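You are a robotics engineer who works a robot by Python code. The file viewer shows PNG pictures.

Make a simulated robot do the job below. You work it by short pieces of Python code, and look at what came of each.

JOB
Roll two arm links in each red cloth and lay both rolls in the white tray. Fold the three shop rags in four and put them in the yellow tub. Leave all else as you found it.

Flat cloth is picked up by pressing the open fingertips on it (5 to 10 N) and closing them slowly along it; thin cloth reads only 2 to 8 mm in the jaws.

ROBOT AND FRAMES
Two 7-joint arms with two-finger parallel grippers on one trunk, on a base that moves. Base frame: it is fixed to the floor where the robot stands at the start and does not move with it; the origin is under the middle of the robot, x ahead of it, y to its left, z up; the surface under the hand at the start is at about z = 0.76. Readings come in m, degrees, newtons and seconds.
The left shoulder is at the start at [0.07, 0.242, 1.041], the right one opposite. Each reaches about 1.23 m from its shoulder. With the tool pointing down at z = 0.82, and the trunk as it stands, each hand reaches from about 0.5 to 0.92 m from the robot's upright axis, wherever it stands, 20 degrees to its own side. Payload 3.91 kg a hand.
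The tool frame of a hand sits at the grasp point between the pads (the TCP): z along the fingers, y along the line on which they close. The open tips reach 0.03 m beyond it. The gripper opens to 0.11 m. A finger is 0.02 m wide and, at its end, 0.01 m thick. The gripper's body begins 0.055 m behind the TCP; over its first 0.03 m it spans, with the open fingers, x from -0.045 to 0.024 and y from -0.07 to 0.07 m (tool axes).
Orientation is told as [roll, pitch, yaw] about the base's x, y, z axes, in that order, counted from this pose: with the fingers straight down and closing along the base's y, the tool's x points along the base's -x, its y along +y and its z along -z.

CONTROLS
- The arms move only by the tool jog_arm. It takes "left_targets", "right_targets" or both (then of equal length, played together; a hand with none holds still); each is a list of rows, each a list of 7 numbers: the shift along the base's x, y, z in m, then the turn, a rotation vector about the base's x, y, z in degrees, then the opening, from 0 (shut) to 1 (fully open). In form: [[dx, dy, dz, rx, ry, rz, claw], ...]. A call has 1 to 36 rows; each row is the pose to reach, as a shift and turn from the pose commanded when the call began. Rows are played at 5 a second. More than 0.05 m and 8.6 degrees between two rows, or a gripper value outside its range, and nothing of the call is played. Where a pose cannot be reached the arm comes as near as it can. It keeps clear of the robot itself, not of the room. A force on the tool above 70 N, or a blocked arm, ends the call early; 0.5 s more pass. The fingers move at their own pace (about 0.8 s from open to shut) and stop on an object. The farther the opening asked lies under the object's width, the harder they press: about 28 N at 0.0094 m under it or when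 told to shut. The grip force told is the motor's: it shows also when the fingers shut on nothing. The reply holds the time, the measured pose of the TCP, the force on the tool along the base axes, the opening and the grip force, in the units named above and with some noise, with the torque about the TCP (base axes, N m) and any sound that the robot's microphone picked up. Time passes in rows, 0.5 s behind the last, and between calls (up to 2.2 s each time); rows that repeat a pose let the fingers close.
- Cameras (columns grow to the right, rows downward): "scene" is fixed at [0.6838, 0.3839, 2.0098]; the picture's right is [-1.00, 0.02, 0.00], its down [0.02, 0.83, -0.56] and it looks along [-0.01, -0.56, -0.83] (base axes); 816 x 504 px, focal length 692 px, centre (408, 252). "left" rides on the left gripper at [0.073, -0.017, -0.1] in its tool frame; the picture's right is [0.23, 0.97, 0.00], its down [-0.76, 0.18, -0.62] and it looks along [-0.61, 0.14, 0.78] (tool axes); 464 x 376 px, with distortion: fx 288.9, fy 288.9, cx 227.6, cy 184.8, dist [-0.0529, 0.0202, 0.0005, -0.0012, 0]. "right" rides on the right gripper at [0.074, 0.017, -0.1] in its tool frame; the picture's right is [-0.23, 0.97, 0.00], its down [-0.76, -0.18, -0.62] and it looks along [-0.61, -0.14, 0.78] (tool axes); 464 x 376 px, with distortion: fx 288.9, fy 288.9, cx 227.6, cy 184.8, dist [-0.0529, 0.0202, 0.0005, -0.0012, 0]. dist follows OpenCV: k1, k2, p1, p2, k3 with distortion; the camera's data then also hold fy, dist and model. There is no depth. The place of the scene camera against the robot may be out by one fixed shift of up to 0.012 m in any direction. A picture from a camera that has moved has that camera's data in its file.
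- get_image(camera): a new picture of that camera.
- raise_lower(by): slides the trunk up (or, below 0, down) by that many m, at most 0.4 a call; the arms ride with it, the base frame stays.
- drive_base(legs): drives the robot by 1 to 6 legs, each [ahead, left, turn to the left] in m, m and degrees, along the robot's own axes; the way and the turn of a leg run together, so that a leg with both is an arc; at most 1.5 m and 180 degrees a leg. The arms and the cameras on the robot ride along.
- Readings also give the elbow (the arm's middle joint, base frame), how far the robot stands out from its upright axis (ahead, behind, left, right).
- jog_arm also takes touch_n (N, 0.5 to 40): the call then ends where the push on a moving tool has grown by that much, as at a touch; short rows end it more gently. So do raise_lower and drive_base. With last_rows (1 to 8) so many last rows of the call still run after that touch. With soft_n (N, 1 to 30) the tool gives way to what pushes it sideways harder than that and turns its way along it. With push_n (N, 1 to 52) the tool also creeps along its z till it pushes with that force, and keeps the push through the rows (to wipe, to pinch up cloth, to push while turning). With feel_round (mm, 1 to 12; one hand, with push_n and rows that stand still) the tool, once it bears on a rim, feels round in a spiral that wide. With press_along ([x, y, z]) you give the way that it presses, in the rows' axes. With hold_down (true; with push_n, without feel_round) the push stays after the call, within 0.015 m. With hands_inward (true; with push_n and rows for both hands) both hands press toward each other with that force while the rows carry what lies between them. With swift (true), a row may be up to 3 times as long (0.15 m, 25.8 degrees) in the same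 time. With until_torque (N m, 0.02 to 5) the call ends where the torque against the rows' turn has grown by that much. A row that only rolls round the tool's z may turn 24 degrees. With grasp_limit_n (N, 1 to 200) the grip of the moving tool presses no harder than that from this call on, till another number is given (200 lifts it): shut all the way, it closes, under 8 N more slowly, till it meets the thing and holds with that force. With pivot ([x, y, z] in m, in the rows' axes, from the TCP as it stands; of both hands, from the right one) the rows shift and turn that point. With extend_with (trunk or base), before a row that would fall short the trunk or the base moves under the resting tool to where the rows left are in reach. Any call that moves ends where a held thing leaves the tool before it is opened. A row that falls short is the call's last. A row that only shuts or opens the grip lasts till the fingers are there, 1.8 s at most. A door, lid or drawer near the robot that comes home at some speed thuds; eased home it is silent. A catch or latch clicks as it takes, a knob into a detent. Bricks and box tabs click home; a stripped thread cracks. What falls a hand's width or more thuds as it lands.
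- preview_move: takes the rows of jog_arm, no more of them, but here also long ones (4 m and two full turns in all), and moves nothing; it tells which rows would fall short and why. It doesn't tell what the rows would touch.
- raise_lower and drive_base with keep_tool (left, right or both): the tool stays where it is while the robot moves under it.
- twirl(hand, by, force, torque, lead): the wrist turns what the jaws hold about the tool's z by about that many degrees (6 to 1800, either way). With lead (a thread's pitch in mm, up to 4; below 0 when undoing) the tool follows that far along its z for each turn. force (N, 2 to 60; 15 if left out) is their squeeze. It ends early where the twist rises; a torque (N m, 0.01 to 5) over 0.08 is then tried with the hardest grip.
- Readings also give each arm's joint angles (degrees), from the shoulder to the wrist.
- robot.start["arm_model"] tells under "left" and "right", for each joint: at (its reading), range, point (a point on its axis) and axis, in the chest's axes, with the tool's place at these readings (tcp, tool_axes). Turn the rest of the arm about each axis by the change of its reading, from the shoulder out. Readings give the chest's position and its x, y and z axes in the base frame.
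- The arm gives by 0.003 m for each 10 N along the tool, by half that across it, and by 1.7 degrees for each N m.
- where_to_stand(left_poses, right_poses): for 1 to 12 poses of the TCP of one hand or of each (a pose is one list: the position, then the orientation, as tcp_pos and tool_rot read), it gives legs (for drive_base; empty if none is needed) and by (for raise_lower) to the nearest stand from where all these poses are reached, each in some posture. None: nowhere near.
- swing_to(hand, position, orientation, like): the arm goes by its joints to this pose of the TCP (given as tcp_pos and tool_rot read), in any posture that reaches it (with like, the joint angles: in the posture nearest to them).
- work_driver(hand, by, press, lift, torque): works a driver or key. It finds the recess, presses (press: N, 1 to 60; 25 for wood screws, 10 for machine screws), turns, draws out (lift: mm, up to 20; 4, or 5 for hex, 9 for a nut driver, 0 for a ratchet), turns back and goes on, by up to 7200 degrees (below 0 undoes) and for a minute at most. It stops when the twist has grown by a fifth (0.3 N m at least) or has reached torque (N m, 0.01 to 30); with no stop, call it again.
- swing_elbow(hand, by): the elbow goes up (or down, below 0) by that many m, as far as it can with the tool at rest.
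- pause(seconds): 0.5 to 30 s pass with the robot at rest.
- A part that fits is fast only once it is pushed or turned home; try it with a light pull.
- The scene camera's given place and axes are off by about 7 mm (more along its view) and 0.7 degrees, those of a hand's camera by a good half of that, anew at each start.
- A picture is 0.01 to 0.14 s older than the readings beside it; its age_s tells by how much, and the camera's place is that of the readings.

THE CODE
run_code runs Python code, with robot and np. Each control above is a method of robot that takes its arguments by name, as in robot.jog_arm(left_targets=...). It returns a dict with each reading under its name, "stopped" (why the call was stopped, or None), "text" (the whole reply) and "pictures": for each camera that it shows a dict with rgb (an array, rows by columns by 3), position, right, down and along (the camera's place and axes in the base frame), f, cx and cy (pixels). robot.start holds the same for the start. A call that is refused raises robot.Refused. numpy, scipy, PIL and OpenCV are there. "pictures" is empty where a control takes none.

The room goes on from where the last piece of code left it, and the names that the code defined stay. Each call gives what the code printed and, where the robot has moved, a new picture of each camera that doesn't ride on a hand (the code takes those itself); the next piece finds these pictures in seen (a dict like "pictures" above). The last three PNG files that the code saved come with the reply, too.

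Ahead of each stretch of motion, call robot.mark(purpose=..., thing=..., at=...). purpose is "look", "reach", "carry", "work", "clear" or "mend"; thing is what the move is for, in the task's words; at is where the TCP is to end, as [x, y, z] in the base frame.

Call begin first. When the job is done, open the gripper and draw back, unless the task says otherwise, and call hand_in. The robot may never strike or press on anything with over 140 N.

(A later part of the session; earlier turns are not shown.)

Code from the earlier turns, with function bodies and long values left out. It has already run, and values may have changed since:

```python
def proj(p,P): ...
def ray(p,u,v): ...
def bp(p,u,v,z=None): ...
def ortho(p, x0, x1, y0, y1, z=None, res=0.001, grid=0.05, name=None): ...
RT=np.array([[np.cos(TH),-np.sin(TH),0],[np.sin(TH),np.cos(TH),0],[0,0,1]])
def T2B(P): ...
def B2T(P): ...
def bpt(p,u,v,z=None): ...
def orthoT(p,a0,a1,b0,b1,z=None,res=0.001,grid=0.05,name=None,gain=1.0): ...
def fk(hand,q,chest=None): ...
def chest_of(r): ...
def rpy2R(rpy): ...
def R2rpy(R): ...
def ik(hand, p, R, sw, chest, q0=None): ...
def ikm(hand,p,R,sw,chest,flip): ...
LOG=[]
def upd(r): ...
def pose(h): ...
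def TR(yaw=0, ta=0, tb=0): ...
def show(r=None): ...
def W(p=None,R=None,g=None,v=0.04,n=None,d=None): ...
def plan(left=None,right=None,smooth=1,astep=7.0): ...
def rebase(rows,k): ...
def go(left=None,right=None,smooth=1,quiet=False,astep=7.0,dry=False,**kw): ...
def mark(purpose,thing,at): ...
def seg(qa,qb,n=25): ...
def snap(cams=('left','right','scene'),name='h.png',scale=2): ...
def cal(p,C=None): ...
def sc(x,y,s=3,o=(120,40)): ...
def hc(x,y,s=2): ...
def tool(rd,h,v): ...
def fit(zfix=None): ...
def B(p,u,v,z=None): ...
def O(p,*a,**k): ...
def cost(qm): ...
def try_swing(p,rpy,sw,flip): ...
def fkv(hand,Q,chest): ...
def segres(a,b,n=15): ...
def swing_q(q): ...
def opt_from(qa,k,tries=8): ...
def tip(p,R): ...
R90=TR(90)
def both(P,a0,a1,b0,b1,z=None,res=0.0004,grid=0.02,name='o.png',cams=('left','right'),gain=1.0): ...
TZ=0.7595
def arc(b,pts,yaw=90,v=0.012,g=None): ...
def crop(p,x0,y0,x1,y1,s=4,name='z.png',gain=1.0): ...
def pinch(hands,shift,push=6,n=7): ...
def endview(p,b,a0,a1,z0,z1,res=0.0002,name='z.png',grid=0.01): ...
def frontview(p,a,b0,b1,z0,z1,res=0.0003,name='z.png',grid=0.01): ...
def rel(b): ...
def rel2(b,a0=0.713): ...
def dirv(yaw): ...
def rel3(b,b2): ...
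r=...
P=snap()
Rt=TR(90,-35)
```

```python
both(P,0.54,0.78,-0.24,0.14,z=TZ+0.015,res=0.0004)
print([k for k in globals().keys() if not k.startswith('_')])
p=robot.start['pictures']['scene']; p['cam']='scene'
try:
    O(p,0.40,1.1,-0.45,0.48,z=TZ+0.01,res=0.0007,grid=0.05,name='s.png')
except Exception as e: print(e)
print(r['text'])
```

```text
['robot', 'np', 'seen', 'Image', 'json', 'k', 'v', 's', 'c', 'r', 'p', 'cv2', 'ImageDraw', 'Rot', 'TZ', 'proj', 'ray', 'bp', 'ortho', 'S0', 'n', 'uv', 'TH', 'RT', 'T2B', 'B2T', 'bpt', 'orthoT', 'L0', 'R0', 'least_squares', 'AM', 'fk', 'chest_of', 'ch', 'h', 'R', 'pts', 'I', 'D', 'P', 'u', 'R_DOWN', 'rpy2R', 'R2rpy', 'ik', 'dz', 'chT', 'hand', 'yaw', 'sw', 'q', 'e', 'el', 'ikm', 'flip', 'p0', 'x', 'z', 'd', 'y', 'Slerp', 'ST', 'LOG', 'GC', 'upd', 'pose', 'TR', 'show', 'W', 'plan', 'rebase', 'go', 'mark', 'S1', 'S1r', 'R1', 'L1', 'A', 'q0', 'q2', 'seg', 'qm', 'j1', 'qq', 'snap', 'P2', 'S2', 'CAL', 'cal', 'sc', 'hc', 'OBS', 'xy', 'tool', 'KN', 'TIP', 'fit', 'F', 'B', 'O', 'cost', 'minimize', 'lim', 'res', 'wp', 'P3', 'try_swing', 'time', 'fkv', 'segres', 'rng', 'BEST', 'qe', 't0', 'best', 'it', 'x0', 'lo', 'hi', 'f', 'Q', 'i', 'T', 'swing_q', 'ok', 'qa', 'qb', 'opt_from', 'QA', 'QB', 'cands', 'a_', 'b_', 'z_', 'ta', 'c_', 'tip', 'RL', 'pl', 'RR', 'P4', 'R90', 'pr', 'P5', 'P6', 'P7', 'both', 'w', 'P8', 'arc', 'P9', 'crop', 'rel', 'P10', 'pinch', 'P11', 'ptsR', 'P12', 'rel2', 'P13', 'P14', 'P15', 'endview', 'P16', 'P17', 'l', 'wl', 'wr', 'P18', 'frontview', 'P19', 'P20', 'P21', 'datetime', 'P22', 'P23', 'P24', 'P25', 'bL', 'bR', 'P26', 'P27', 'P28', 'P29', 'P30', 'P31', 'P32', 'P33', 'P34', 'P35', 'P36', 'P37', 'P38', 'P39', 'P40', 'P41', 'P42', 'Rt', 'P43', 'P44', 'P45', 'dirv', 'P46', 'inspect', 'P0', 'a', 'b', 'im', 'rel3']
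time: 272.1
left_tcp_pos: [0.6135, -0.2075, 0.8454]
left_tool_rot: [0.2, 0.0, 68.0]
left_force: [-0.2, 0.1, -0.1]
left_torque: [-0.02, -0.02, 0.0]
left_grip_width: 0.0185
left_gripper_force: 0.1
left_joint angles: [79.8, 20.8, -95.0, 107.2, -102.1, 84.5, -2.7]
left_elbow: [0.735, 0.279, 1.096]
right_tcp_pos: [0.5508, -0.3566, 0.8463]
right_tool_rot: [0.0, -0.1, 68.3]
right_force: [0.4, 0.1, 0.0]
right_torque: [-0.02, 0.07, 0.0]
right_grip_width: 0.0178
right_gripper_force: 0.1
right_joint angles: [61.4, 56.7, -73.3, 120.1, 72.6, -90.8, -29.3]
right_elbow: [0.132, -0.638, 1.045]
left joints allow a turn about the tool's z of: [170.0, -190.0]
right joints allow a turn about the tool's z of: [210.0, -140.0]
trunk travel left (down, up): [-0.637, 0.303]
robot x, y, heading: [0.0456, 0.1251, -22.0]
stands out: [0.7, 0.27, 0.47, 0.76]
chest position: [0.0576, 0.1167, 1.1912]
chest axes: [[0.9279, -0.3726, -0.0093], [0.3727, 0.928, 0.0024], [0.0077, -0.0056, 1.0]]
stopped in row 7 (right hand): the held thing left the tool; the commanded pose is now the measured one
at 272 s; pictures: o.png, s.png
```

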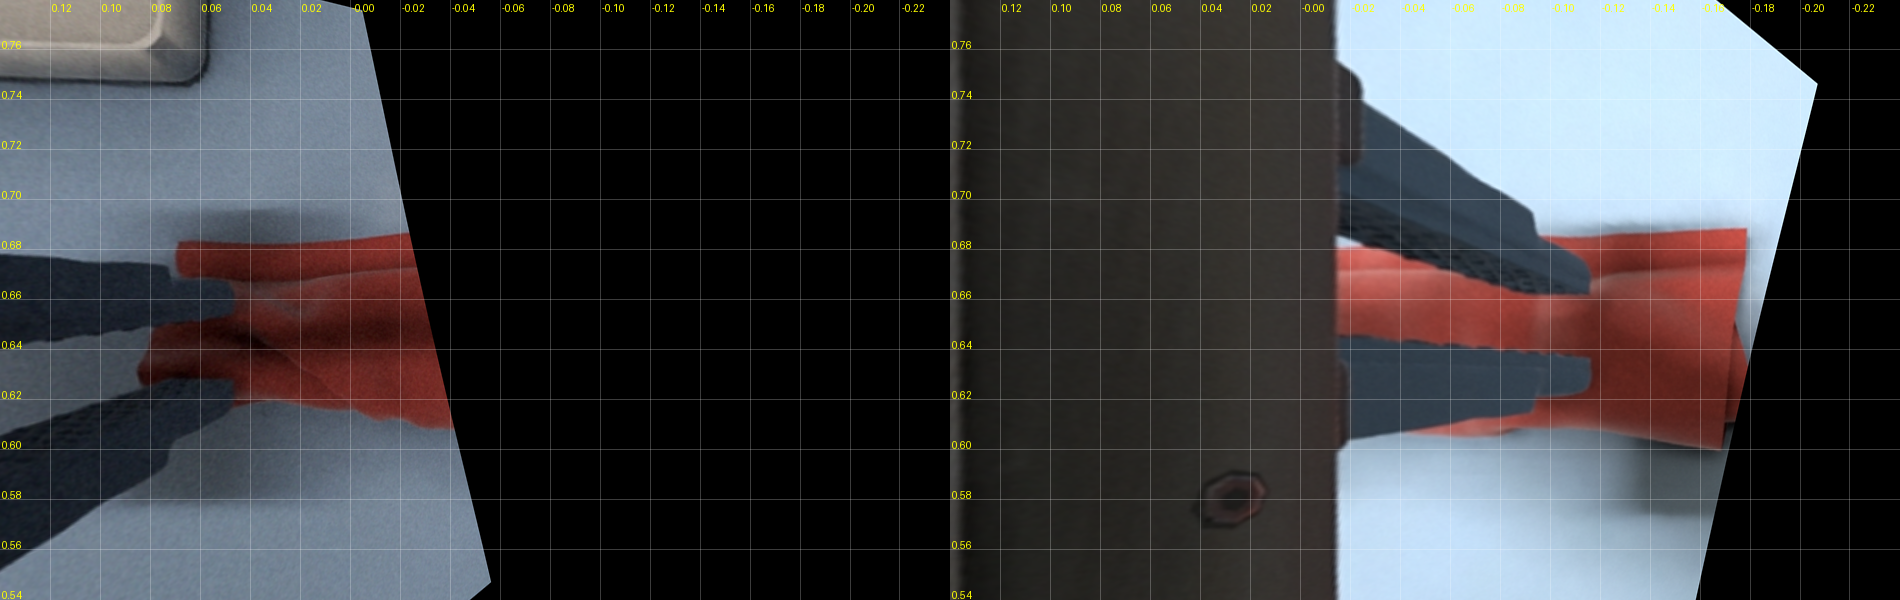

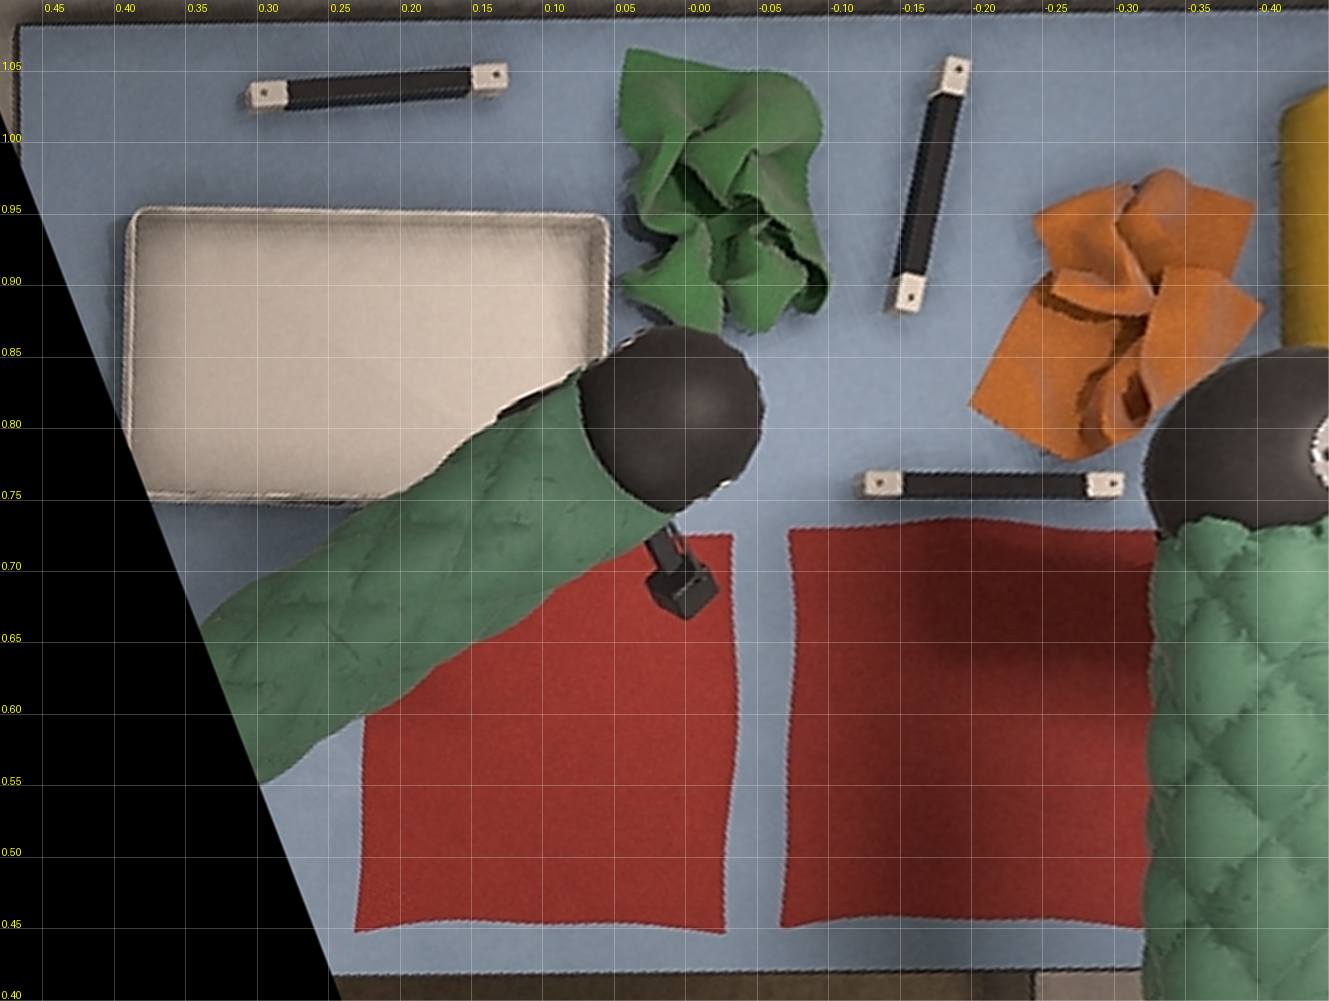

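```python
for i,l in enumerate(LOG):
    for h in ('left','right'):
        w=l[h+'_grip_width']; gf=l[h+'_gripper_force']
        if (w>0.012 and gf>3) or (l.get('stopped') and h in str(l.get('stopped'))):
            p=B2T(l[h+'_tcp_pos']); R=RT.T@rpy2R(l[h+'_tool_rot'])
            print(i,l['time'],h[0],np.round(p,4),R2rpy(R).round(0),'w',w,'gf',gf,'F',B2T(l[h+'_force']).round(1),'T',B2T(l[h+'_torque']).round(2),str(l.get('stopped'))[:70])
```

```text
6 29.2 l [1.033 0.216 0.798] [-12.   1.  94.] w 0.0149 gf 24.0 F [ 0.1 -0.5  2.4] T [ 0.22 -0.01 -0.02] None
7 33.9 l [0.623 0.097 0.805] [-0.  0. 90.] w 0.0149 gf 23.9 F [ 0.   0.  -0.4] T [0.01 0.   0.  ] None
7 33.9 r [ 0.969 -0.17   0.797] [  0.  -0. -11.] w 0.0149 gf 23.8 F [ 0.1 -0.2  0.6] T [-0.02 -0.06 -0.01] None
8 35.8 l [0.624 0.097 0.797] [-0.  0. 90.] w 0.0149 gf 24.0 F [-0.2  0.1  0.8] T [-0.08 -0.03  0.02] stopped in row 6 (left hand): the force on the tool changed by as much
8 35.8 r [ 0.969 -0.171  0.797] [  0.  -0. -11.] w 0.0149 gf 23.3 F [ 0.1 -0.1  0.5] T [-0.   -0.04  0.02] stopped in row 6 (left hand): the force on the tool changed by as much
9 41.3 r [0.604 0.098 0.83 ] [-0.  0. 90.] w 0.0149 gf 23.5 F [ 0.2 -0.1  0. ] T [0.02 0.04 0.  ] None
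20 85.2 l [0.612 0.098 0.798] [ 0. -0. 90.] w 0.036 gf 22.9 F [-7.9  0.2  9.2] T [-0.02  0.26 -0.03] None
21 87.7 l [0.662 0.121 0.872] [ 0. -0. 90.] w 0.0337 gf 24.5 F [-0.3  0.1 -0.9] T [-0.03 -0.04 -0.01] None
22 92.7 l [0.885 0.232 0.81 ] [ 0. -0. 90.] w 0.033 gf 23.3 F [-6.4  0.  10.5] T [-0.    0.17  0.03] None
23 95.0 l [0.886 0.233 0.81 ] [ 0. -0. 90.] w 0.0333 gf 23.7 F [-0.6 -0.7  1.4] T [-0.02 -0.03 -0.01] stopped in row 3 (left hand): the force on the tool changed by as much
24 98.8 l [0.859 0.233 0.884] [ 0. -0. 90.] w 0.033 gf 23.7 F [-0.1  0.1 -0.7] T [-0.01 -0.03  0.  ] None
25 101.9 l [0.846 0.233 0.844] [ 0. -0. 90.] w 0.033 gf 23.9 F [ 0.   0.  -0.6] T [0.   0.   0.01] None
26 103.5 l [0.855 0.233 0.877] [ 0. -0. 90.] w 0.033 gf 22.8 F [-0.4 -0.1 -0.7] T [ 0.01 -0.05  0.  ] None
27 105.0 l [0.875 0.232 0.85 ] [ 0. -0. 90.] w 0.033 gf 23.6 F [-0.1  0.4 -0.6] T [-0.05 -0.02  0.01] None
28 107.2 l [0.888 0.233 0.816] [ 0. -0. 90.] w 0.033 gf 23.3 F [-0.1  0.4 -0.1] T [-0.05 -0.01  0.  ] None
29 108.8 l [0.888 0.234 0.81 ] [ 0. -0. 90.] w 0.033 gf 23.2 F [-0.5 -0.   0.6] T [-0.07 -0.05 -0.02] stopped in row 5 (left hand): the force on the tool changed by as much
31 116.2 r [ 0.759 -0.211  0.797] [ 0.  0. 90.] w 0.0149 gf 19.8 F [ 0.1 -0.1  0.3] T [-0.02  0.01  0.  ] None
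34 127.0 r [ 0.546 -0.364  0.797] [-0. -0.  2.] w 0.0149 gf 20.4 F [0.  0.2 0. ] T [-0.04  0.01 -0.01] None
45 171.9 r [ 0.605 -0.205  0.798] [ 0. -0. 90.] w 0.033 gf 24.4 F [ 0.4  0.1 -0.6] T [-0.04  0.06 -0.01] None
52 206.8 l [ 0.712 -0.205  0.801] [ 0.  0. 90.] w 0.0356 gf 21.5 F [-2.6  0.1  7.1] T [-0.01  0.01  0.  ] None
53 208.3 l [ 0.72  -0.203  0.853] [-0.  0. 90.] w 0.0178 gf 0.2 F [-0.4  0.2  0. ] T [-0.01 -0.05  0.  ] stopped in row 4 (left hand): the held thing left the tool; the comman
54 213.4 l [ 0.711 -0.205  0.793] [ 0.  0. 90.] w 0.0356 gf 20.4 F [-3.   0.3  2.2] T [-0.03 -0.02 -0.01] None
55 215.3 l [ 0.721 -0.205  0.85 ] [ 0.  0. 90.] w 0.0347 gf 24.6 F [-0.2  0.  -1.2] T [-0.01 -0.01 -0.01] None
56 220.6 l [ 0.49  -0.05   0.975] [30.  0. 90.] w 0.0347 gf 24.2 F [-0.2 -0.1 -0.4] T [ 0.03 -0.16 -0.01] None
57 224.4 l [ 0.65 -0.05  0.85] [42. -0. 90.] w 0.0347 gf 24.0 F [ 0.1 -0.1 -0.4] T [ 0.04 -0.17 -0.01] None
58 229.8 l [ 0.372 -0.05   0.905] [40. -0. 90.] w 0.0347 gf 23.6 F [-0.1 -0.3 -0.1] T [ 0.05 -0.2  -0.02] None
59 235.6 l [ 0.665 -0.05   0.832] [40.  0. 90.] w 0.0347 gf 24.3 F [-0.2 -0.4 -0.2] T [ 0.05 -0.16 -0.03] None
60 238.4 l [ 0.644 -0.05   0.807] [ 0. -0. 90.] w 0.0347 gf 24.7 F [-7.7  0.   1.4] T [-0.04  0.18  0.  ] None
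61 239.1 l [ 0.645 -0.05   0.807] [-0. -0. 90.] w 0.0347 gf 23.9 F [-2.8 -0.   0.4] T [-0.01 -0.09 -0.01] stopped in row 1 (left hand): the force on the tool changed by as much
73 270.0 l [0.641 0.025 0.795] [ 0. -0. 90.] w 0.0376 gf 20.9 F [-5.6  1.1  7.9] T [0.   0.24 0.07] None
73 270.0 r [ 0.641 -0.136  0.796] [-0.  0. 90.] w 0.0376 gf 22.7 F [-3.1 -0.9  6.8] T [0.04 0.5  0.03] None
74 272.1 l [0.647 0.036 0.845] [ 0.  0. 90.] w 0.0185 gf 0.1 F [-0.2  0.  -0.1] T [-0.01 -0.03  0.  ] stopped in row 7 (right hand): the held thing left the tool; the comma
74 272.1 r [ 0.644 -0.126  0.846] [ 0. -0. 90.] w 0.0178 gf 0.1 F [0.3 0.2 0. ] T [-0.04  0.06  0.  ] stopped in row 7 (right hand): the held thing left the tool; the comma
at 272 s; pictures: none, as the robot has not moved
```

```python
mark('mend','roll 2: grip anew at its middle',[0.636,-0.048,0.7925])
r=go(left=[W([0.637,-0.048,0.85],R90,g=0.070,v=0.025)],right=[W([0.64,-0.26,0.87],R90,g=0.03,v=0.035)])
P=snap()
both(P,0.54,0.78,-0.24,0.14,z=TZ+0.015,res=0.0004)
O(P['scene'],0.48,0.80,-0.30,0.20,z=TZ+0.02,res=0.0005,grid=0.02,name='s.png')
```

```text
t 274.1 stopped: None | sound: []
  L [0.6371, -0.0475, 0.8502] rpy [-0.2  0.  89.9] F [-0.2  0.   0. ] w 0.0696 gf 0.2 el [0.6  0.45 1.09] q [  80   12  -94  102 -102   86    0]
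  R [0.6402, -0.26, 0.8696] rpy [ 0.   0.1 90. ] F [ 0.5  0.3 -0.2] w 0.0304 gf 0.1 el [ 0.27 -0.6   1.09] q [ 60  69 -70 119  77 -88 -42]
at 274 s; pictures: scene, h.png, o.png, s.png
```

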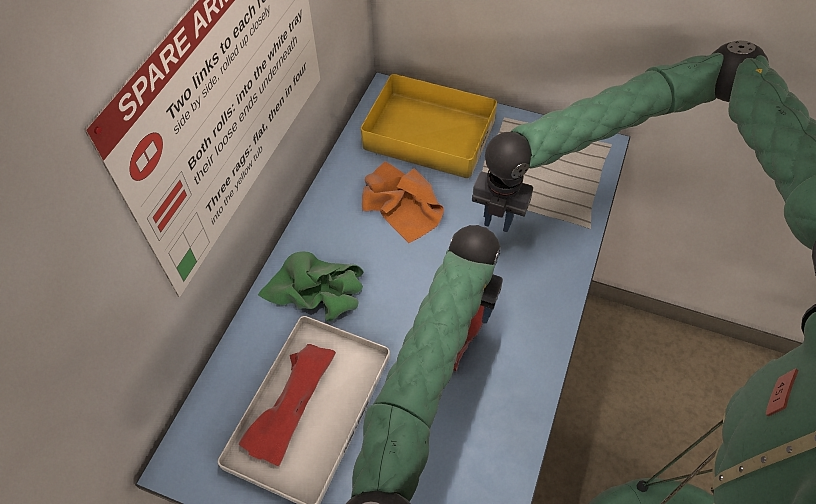

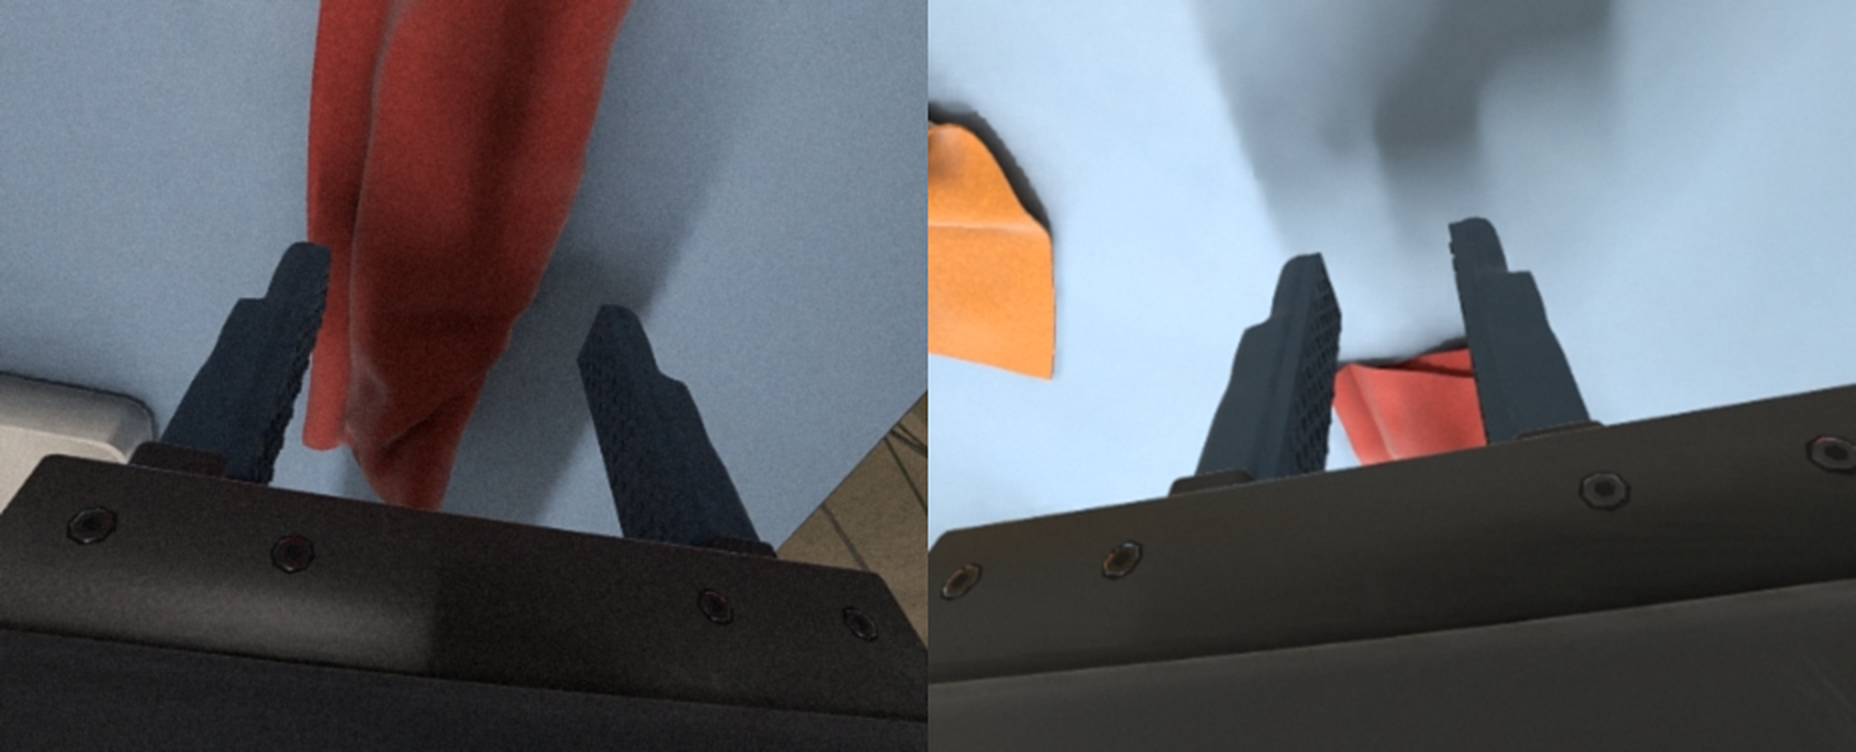

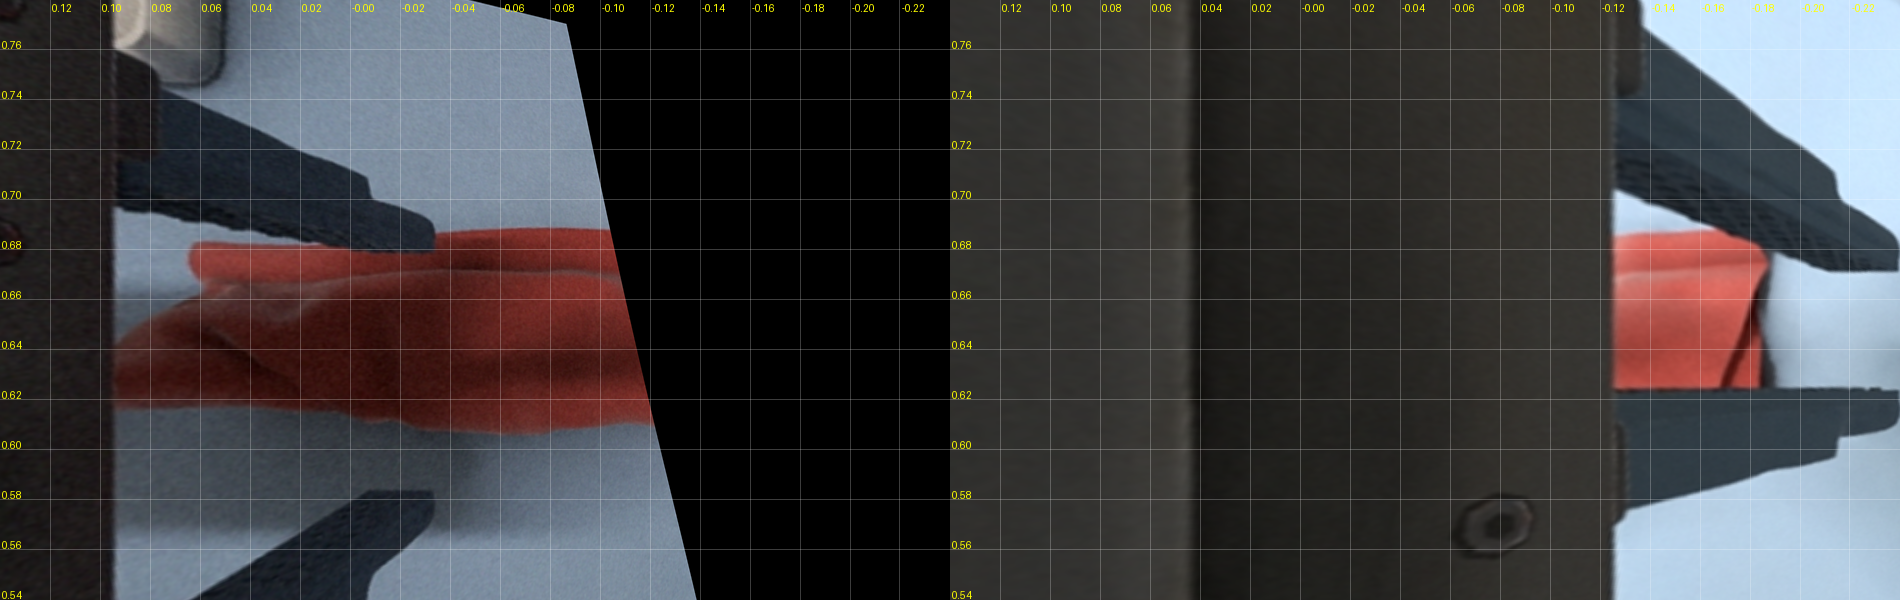

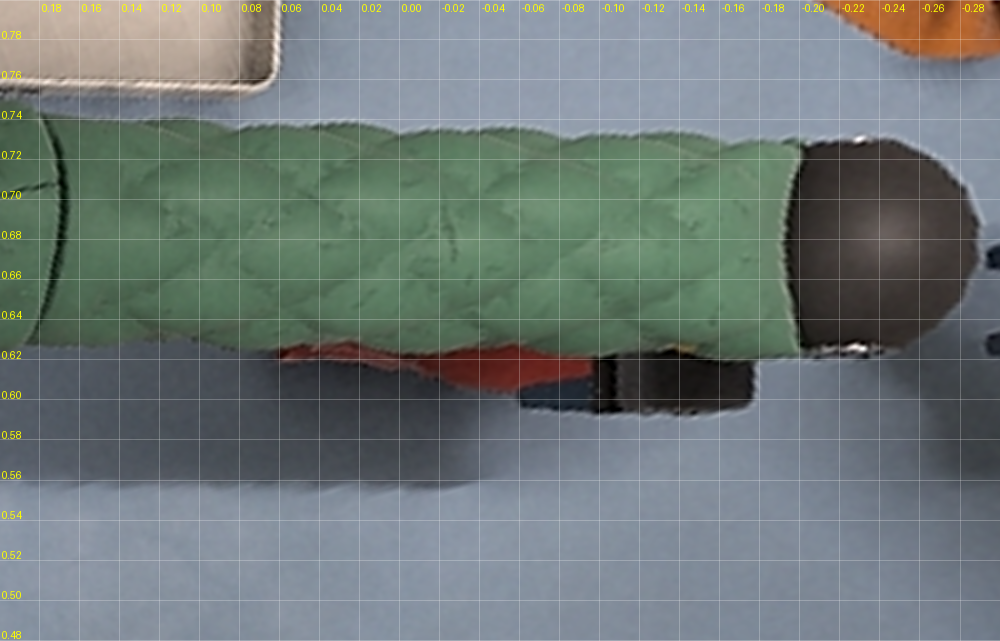

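```python
mark('mend','roll 2: draw the outer turn tight again',[0.712,0.028,0.792])
r=go(left=[W([0.683,0.028,0.825],R90,g=0.0,v=0.025,n=6),W([0.684,0.028,0.7935],v=0.012)],right=[W([0.686,-0.134,0.825],R90,g=0.0,v=0.025,n=6),W([0.687,-0.134,0.7935],v=0.012)],quiet=True)
P=snap()
r=go(left=[W(n=3),W(d=[0.028,0,0],v=0.004)],right=[W(n=3),W(d=[0.028,0,0],v=0.004)],smooth=0,push_n=4)
P1=snap(name='h2.png')
both(P1,0.54,0.78,-0.24,0.14,z=TZ+0.015,res=0.0004)
```

```text
t 279.0 stopped: None | sound: []
  L [0.7121, 0.0277, 0.7918] rpy [ 0.3  0.3 90.2] F [-1.3  0.3  4. ] w 0.0 gf 21.9 el [0.58 0.51 1.07] q [  77   18  -96   96 -104   81  -10]
  R [0.7154, -0.1343, 0.7918] rpy [-0.1 -0.3 90.1] F [-0.7  0.5  4.6] w 0.0007 gf 0.3 el [ 0.39 -0.52  1.02] q [ 60  52 -74 108  70 -87 -36]
at 279 s; pictures: scene, h.png, h2.png, o.png
```

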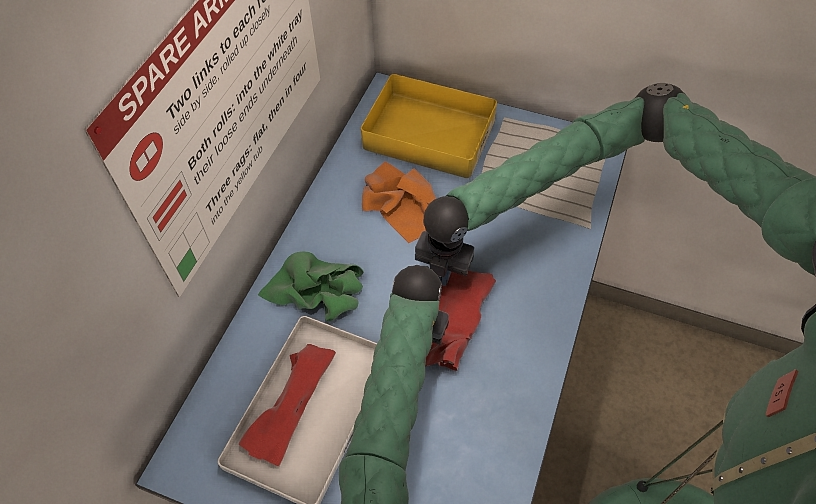

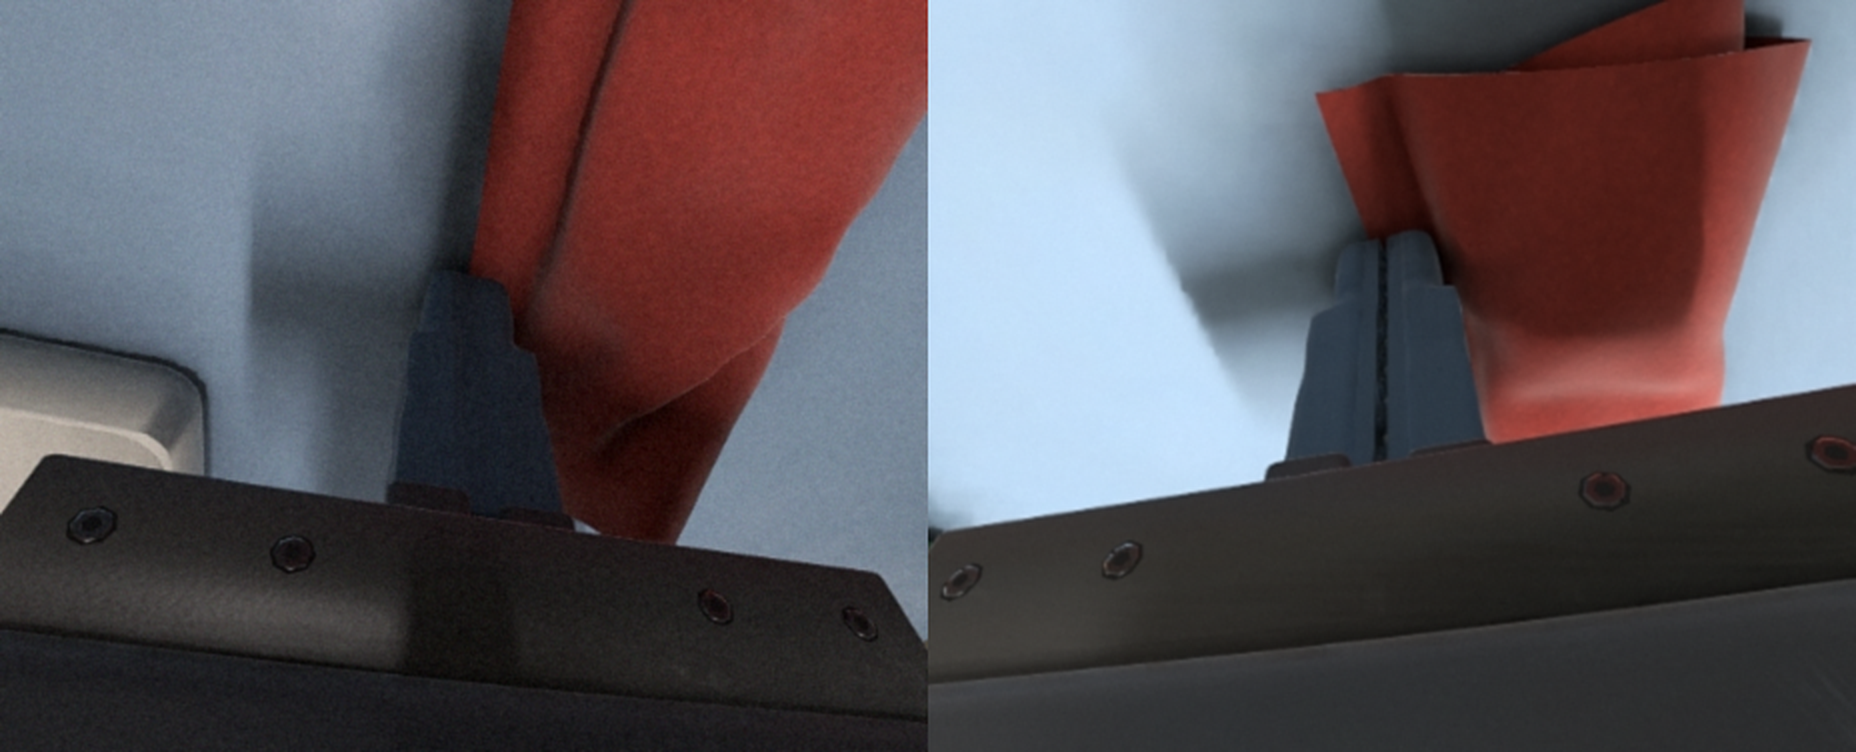

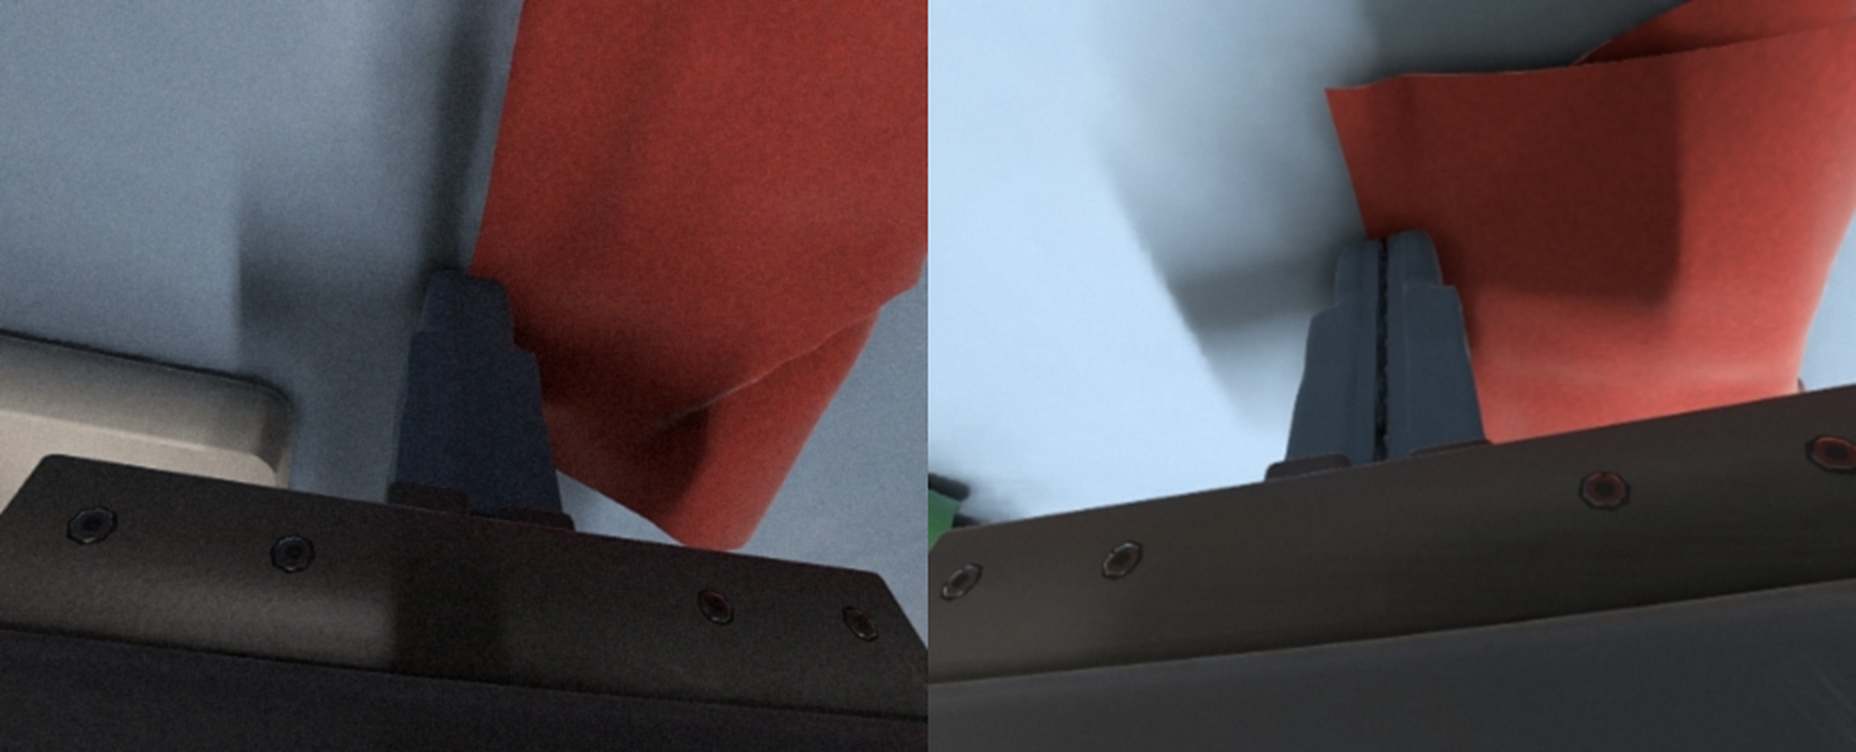

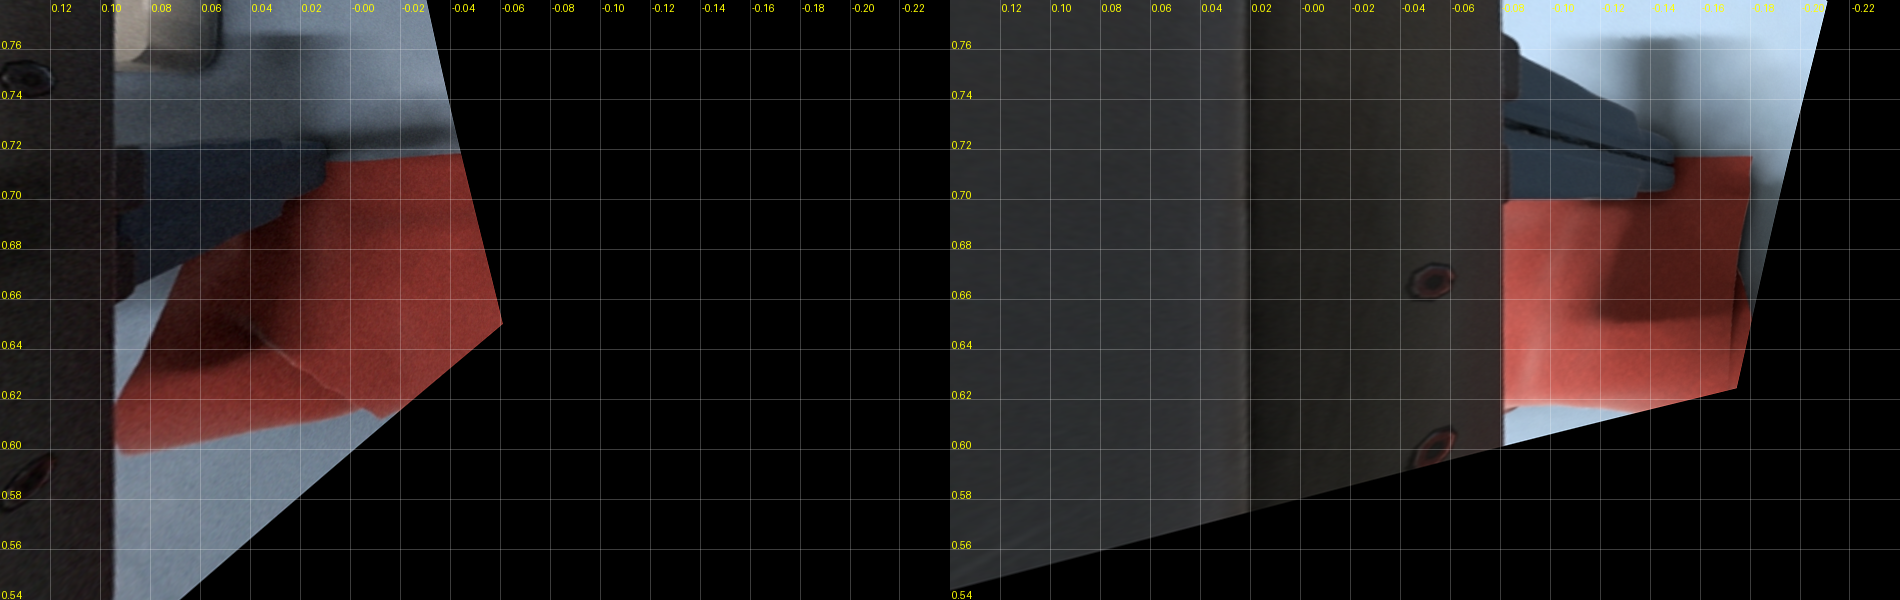

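```python
P=P1
crop(P['scene'],405,255,520,390,8,'z.png',1.3)
O(P['scene'],0.52,0.80,-0.26,0.14,z=TZ+0.02,res=0.0004,grid=0.02,name='s.png')
```

```text
at 279 s; pictures: z.png, s.png
```

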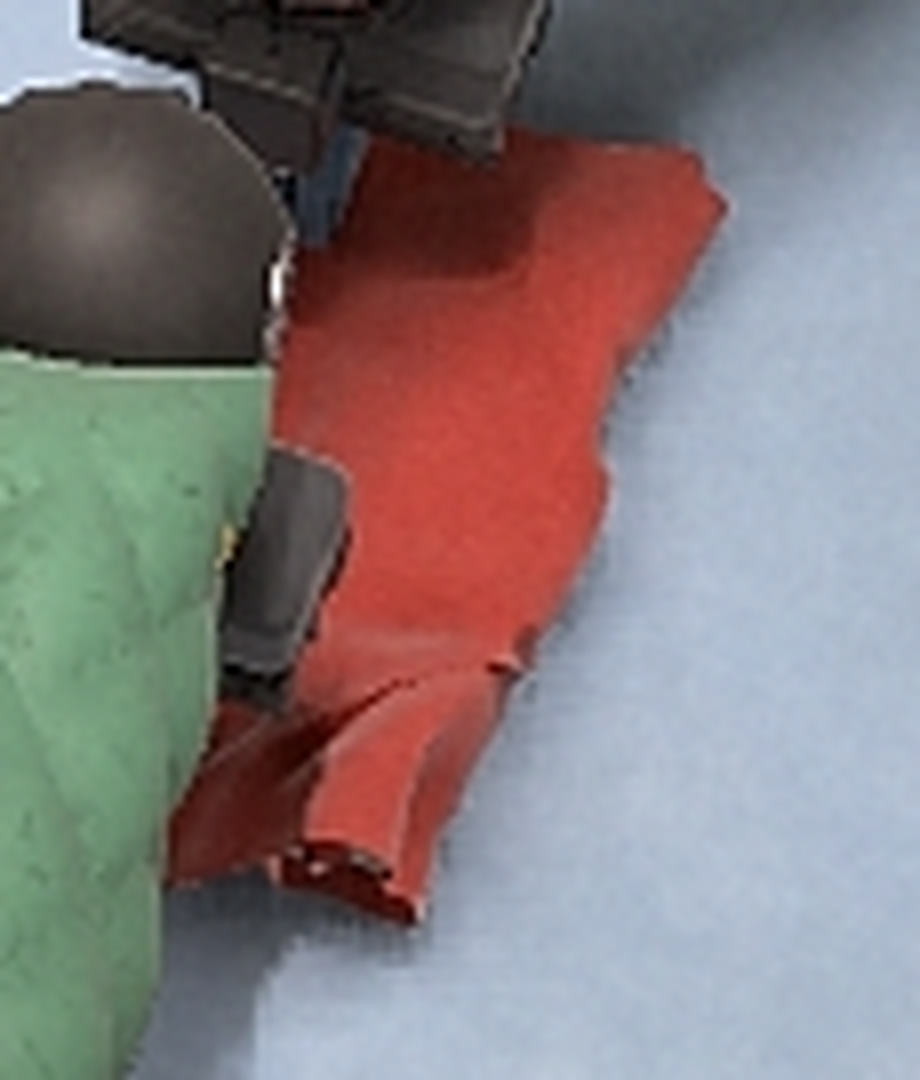

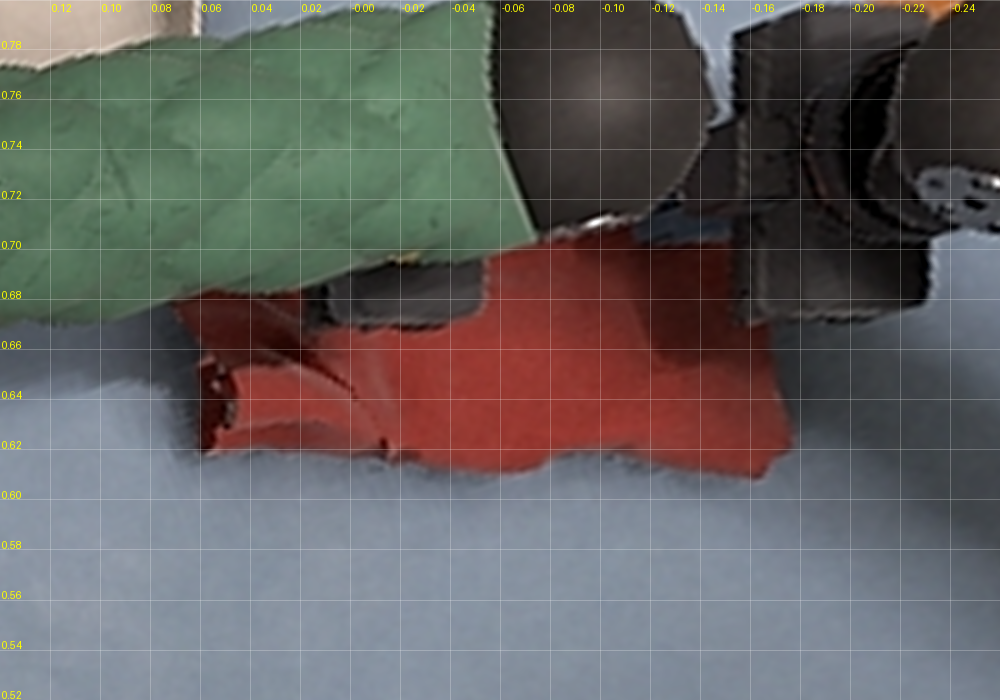

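```python
mark('reach','roll 2',[0.637,-0.048,0.7925])
r=go(left=[W([0.71,0.026,0.825],v=0.02),W([0.675,-0.02,0.85],g=0.045,v=0.03),W([0.637,-0.048,0.84],R90,g=0.064,v=0.025)],right=[W([0.714,-0.136,0.825],v=0.02),W([0.69,-0.20,0.86],g=0.015,v=0.03),W([0.66,-0.25,0.87],R90,g=0.03,v=0.035)])
P=snap()
both(P,0.54,0.78,-0.24,0.14,z=TZ+0.02,res=0.0004)
```

```text
t 280.9 stopped: None | sound: []
  L [0.6371, -0.0478, 0.8392] rpy [-0.2 -0.2 89.8] F [-0.2  0.   0.1] w 0.0644 gf 0.1 el [0.59 0.45 1.08] q [  79   12  -95  102 -103   85    0]
  R [0.6593, -0.2502, 0.868] rpy [ 0.1  0.  90. ] F [0.6 0.1 0. ] w 0.0304 gf 0.0 el [ 0.29 -0.59  1.08] q [ 61  67 -69 117  76 -89 -42]
at 281 s; pictures: scene, h.png, o.png
```

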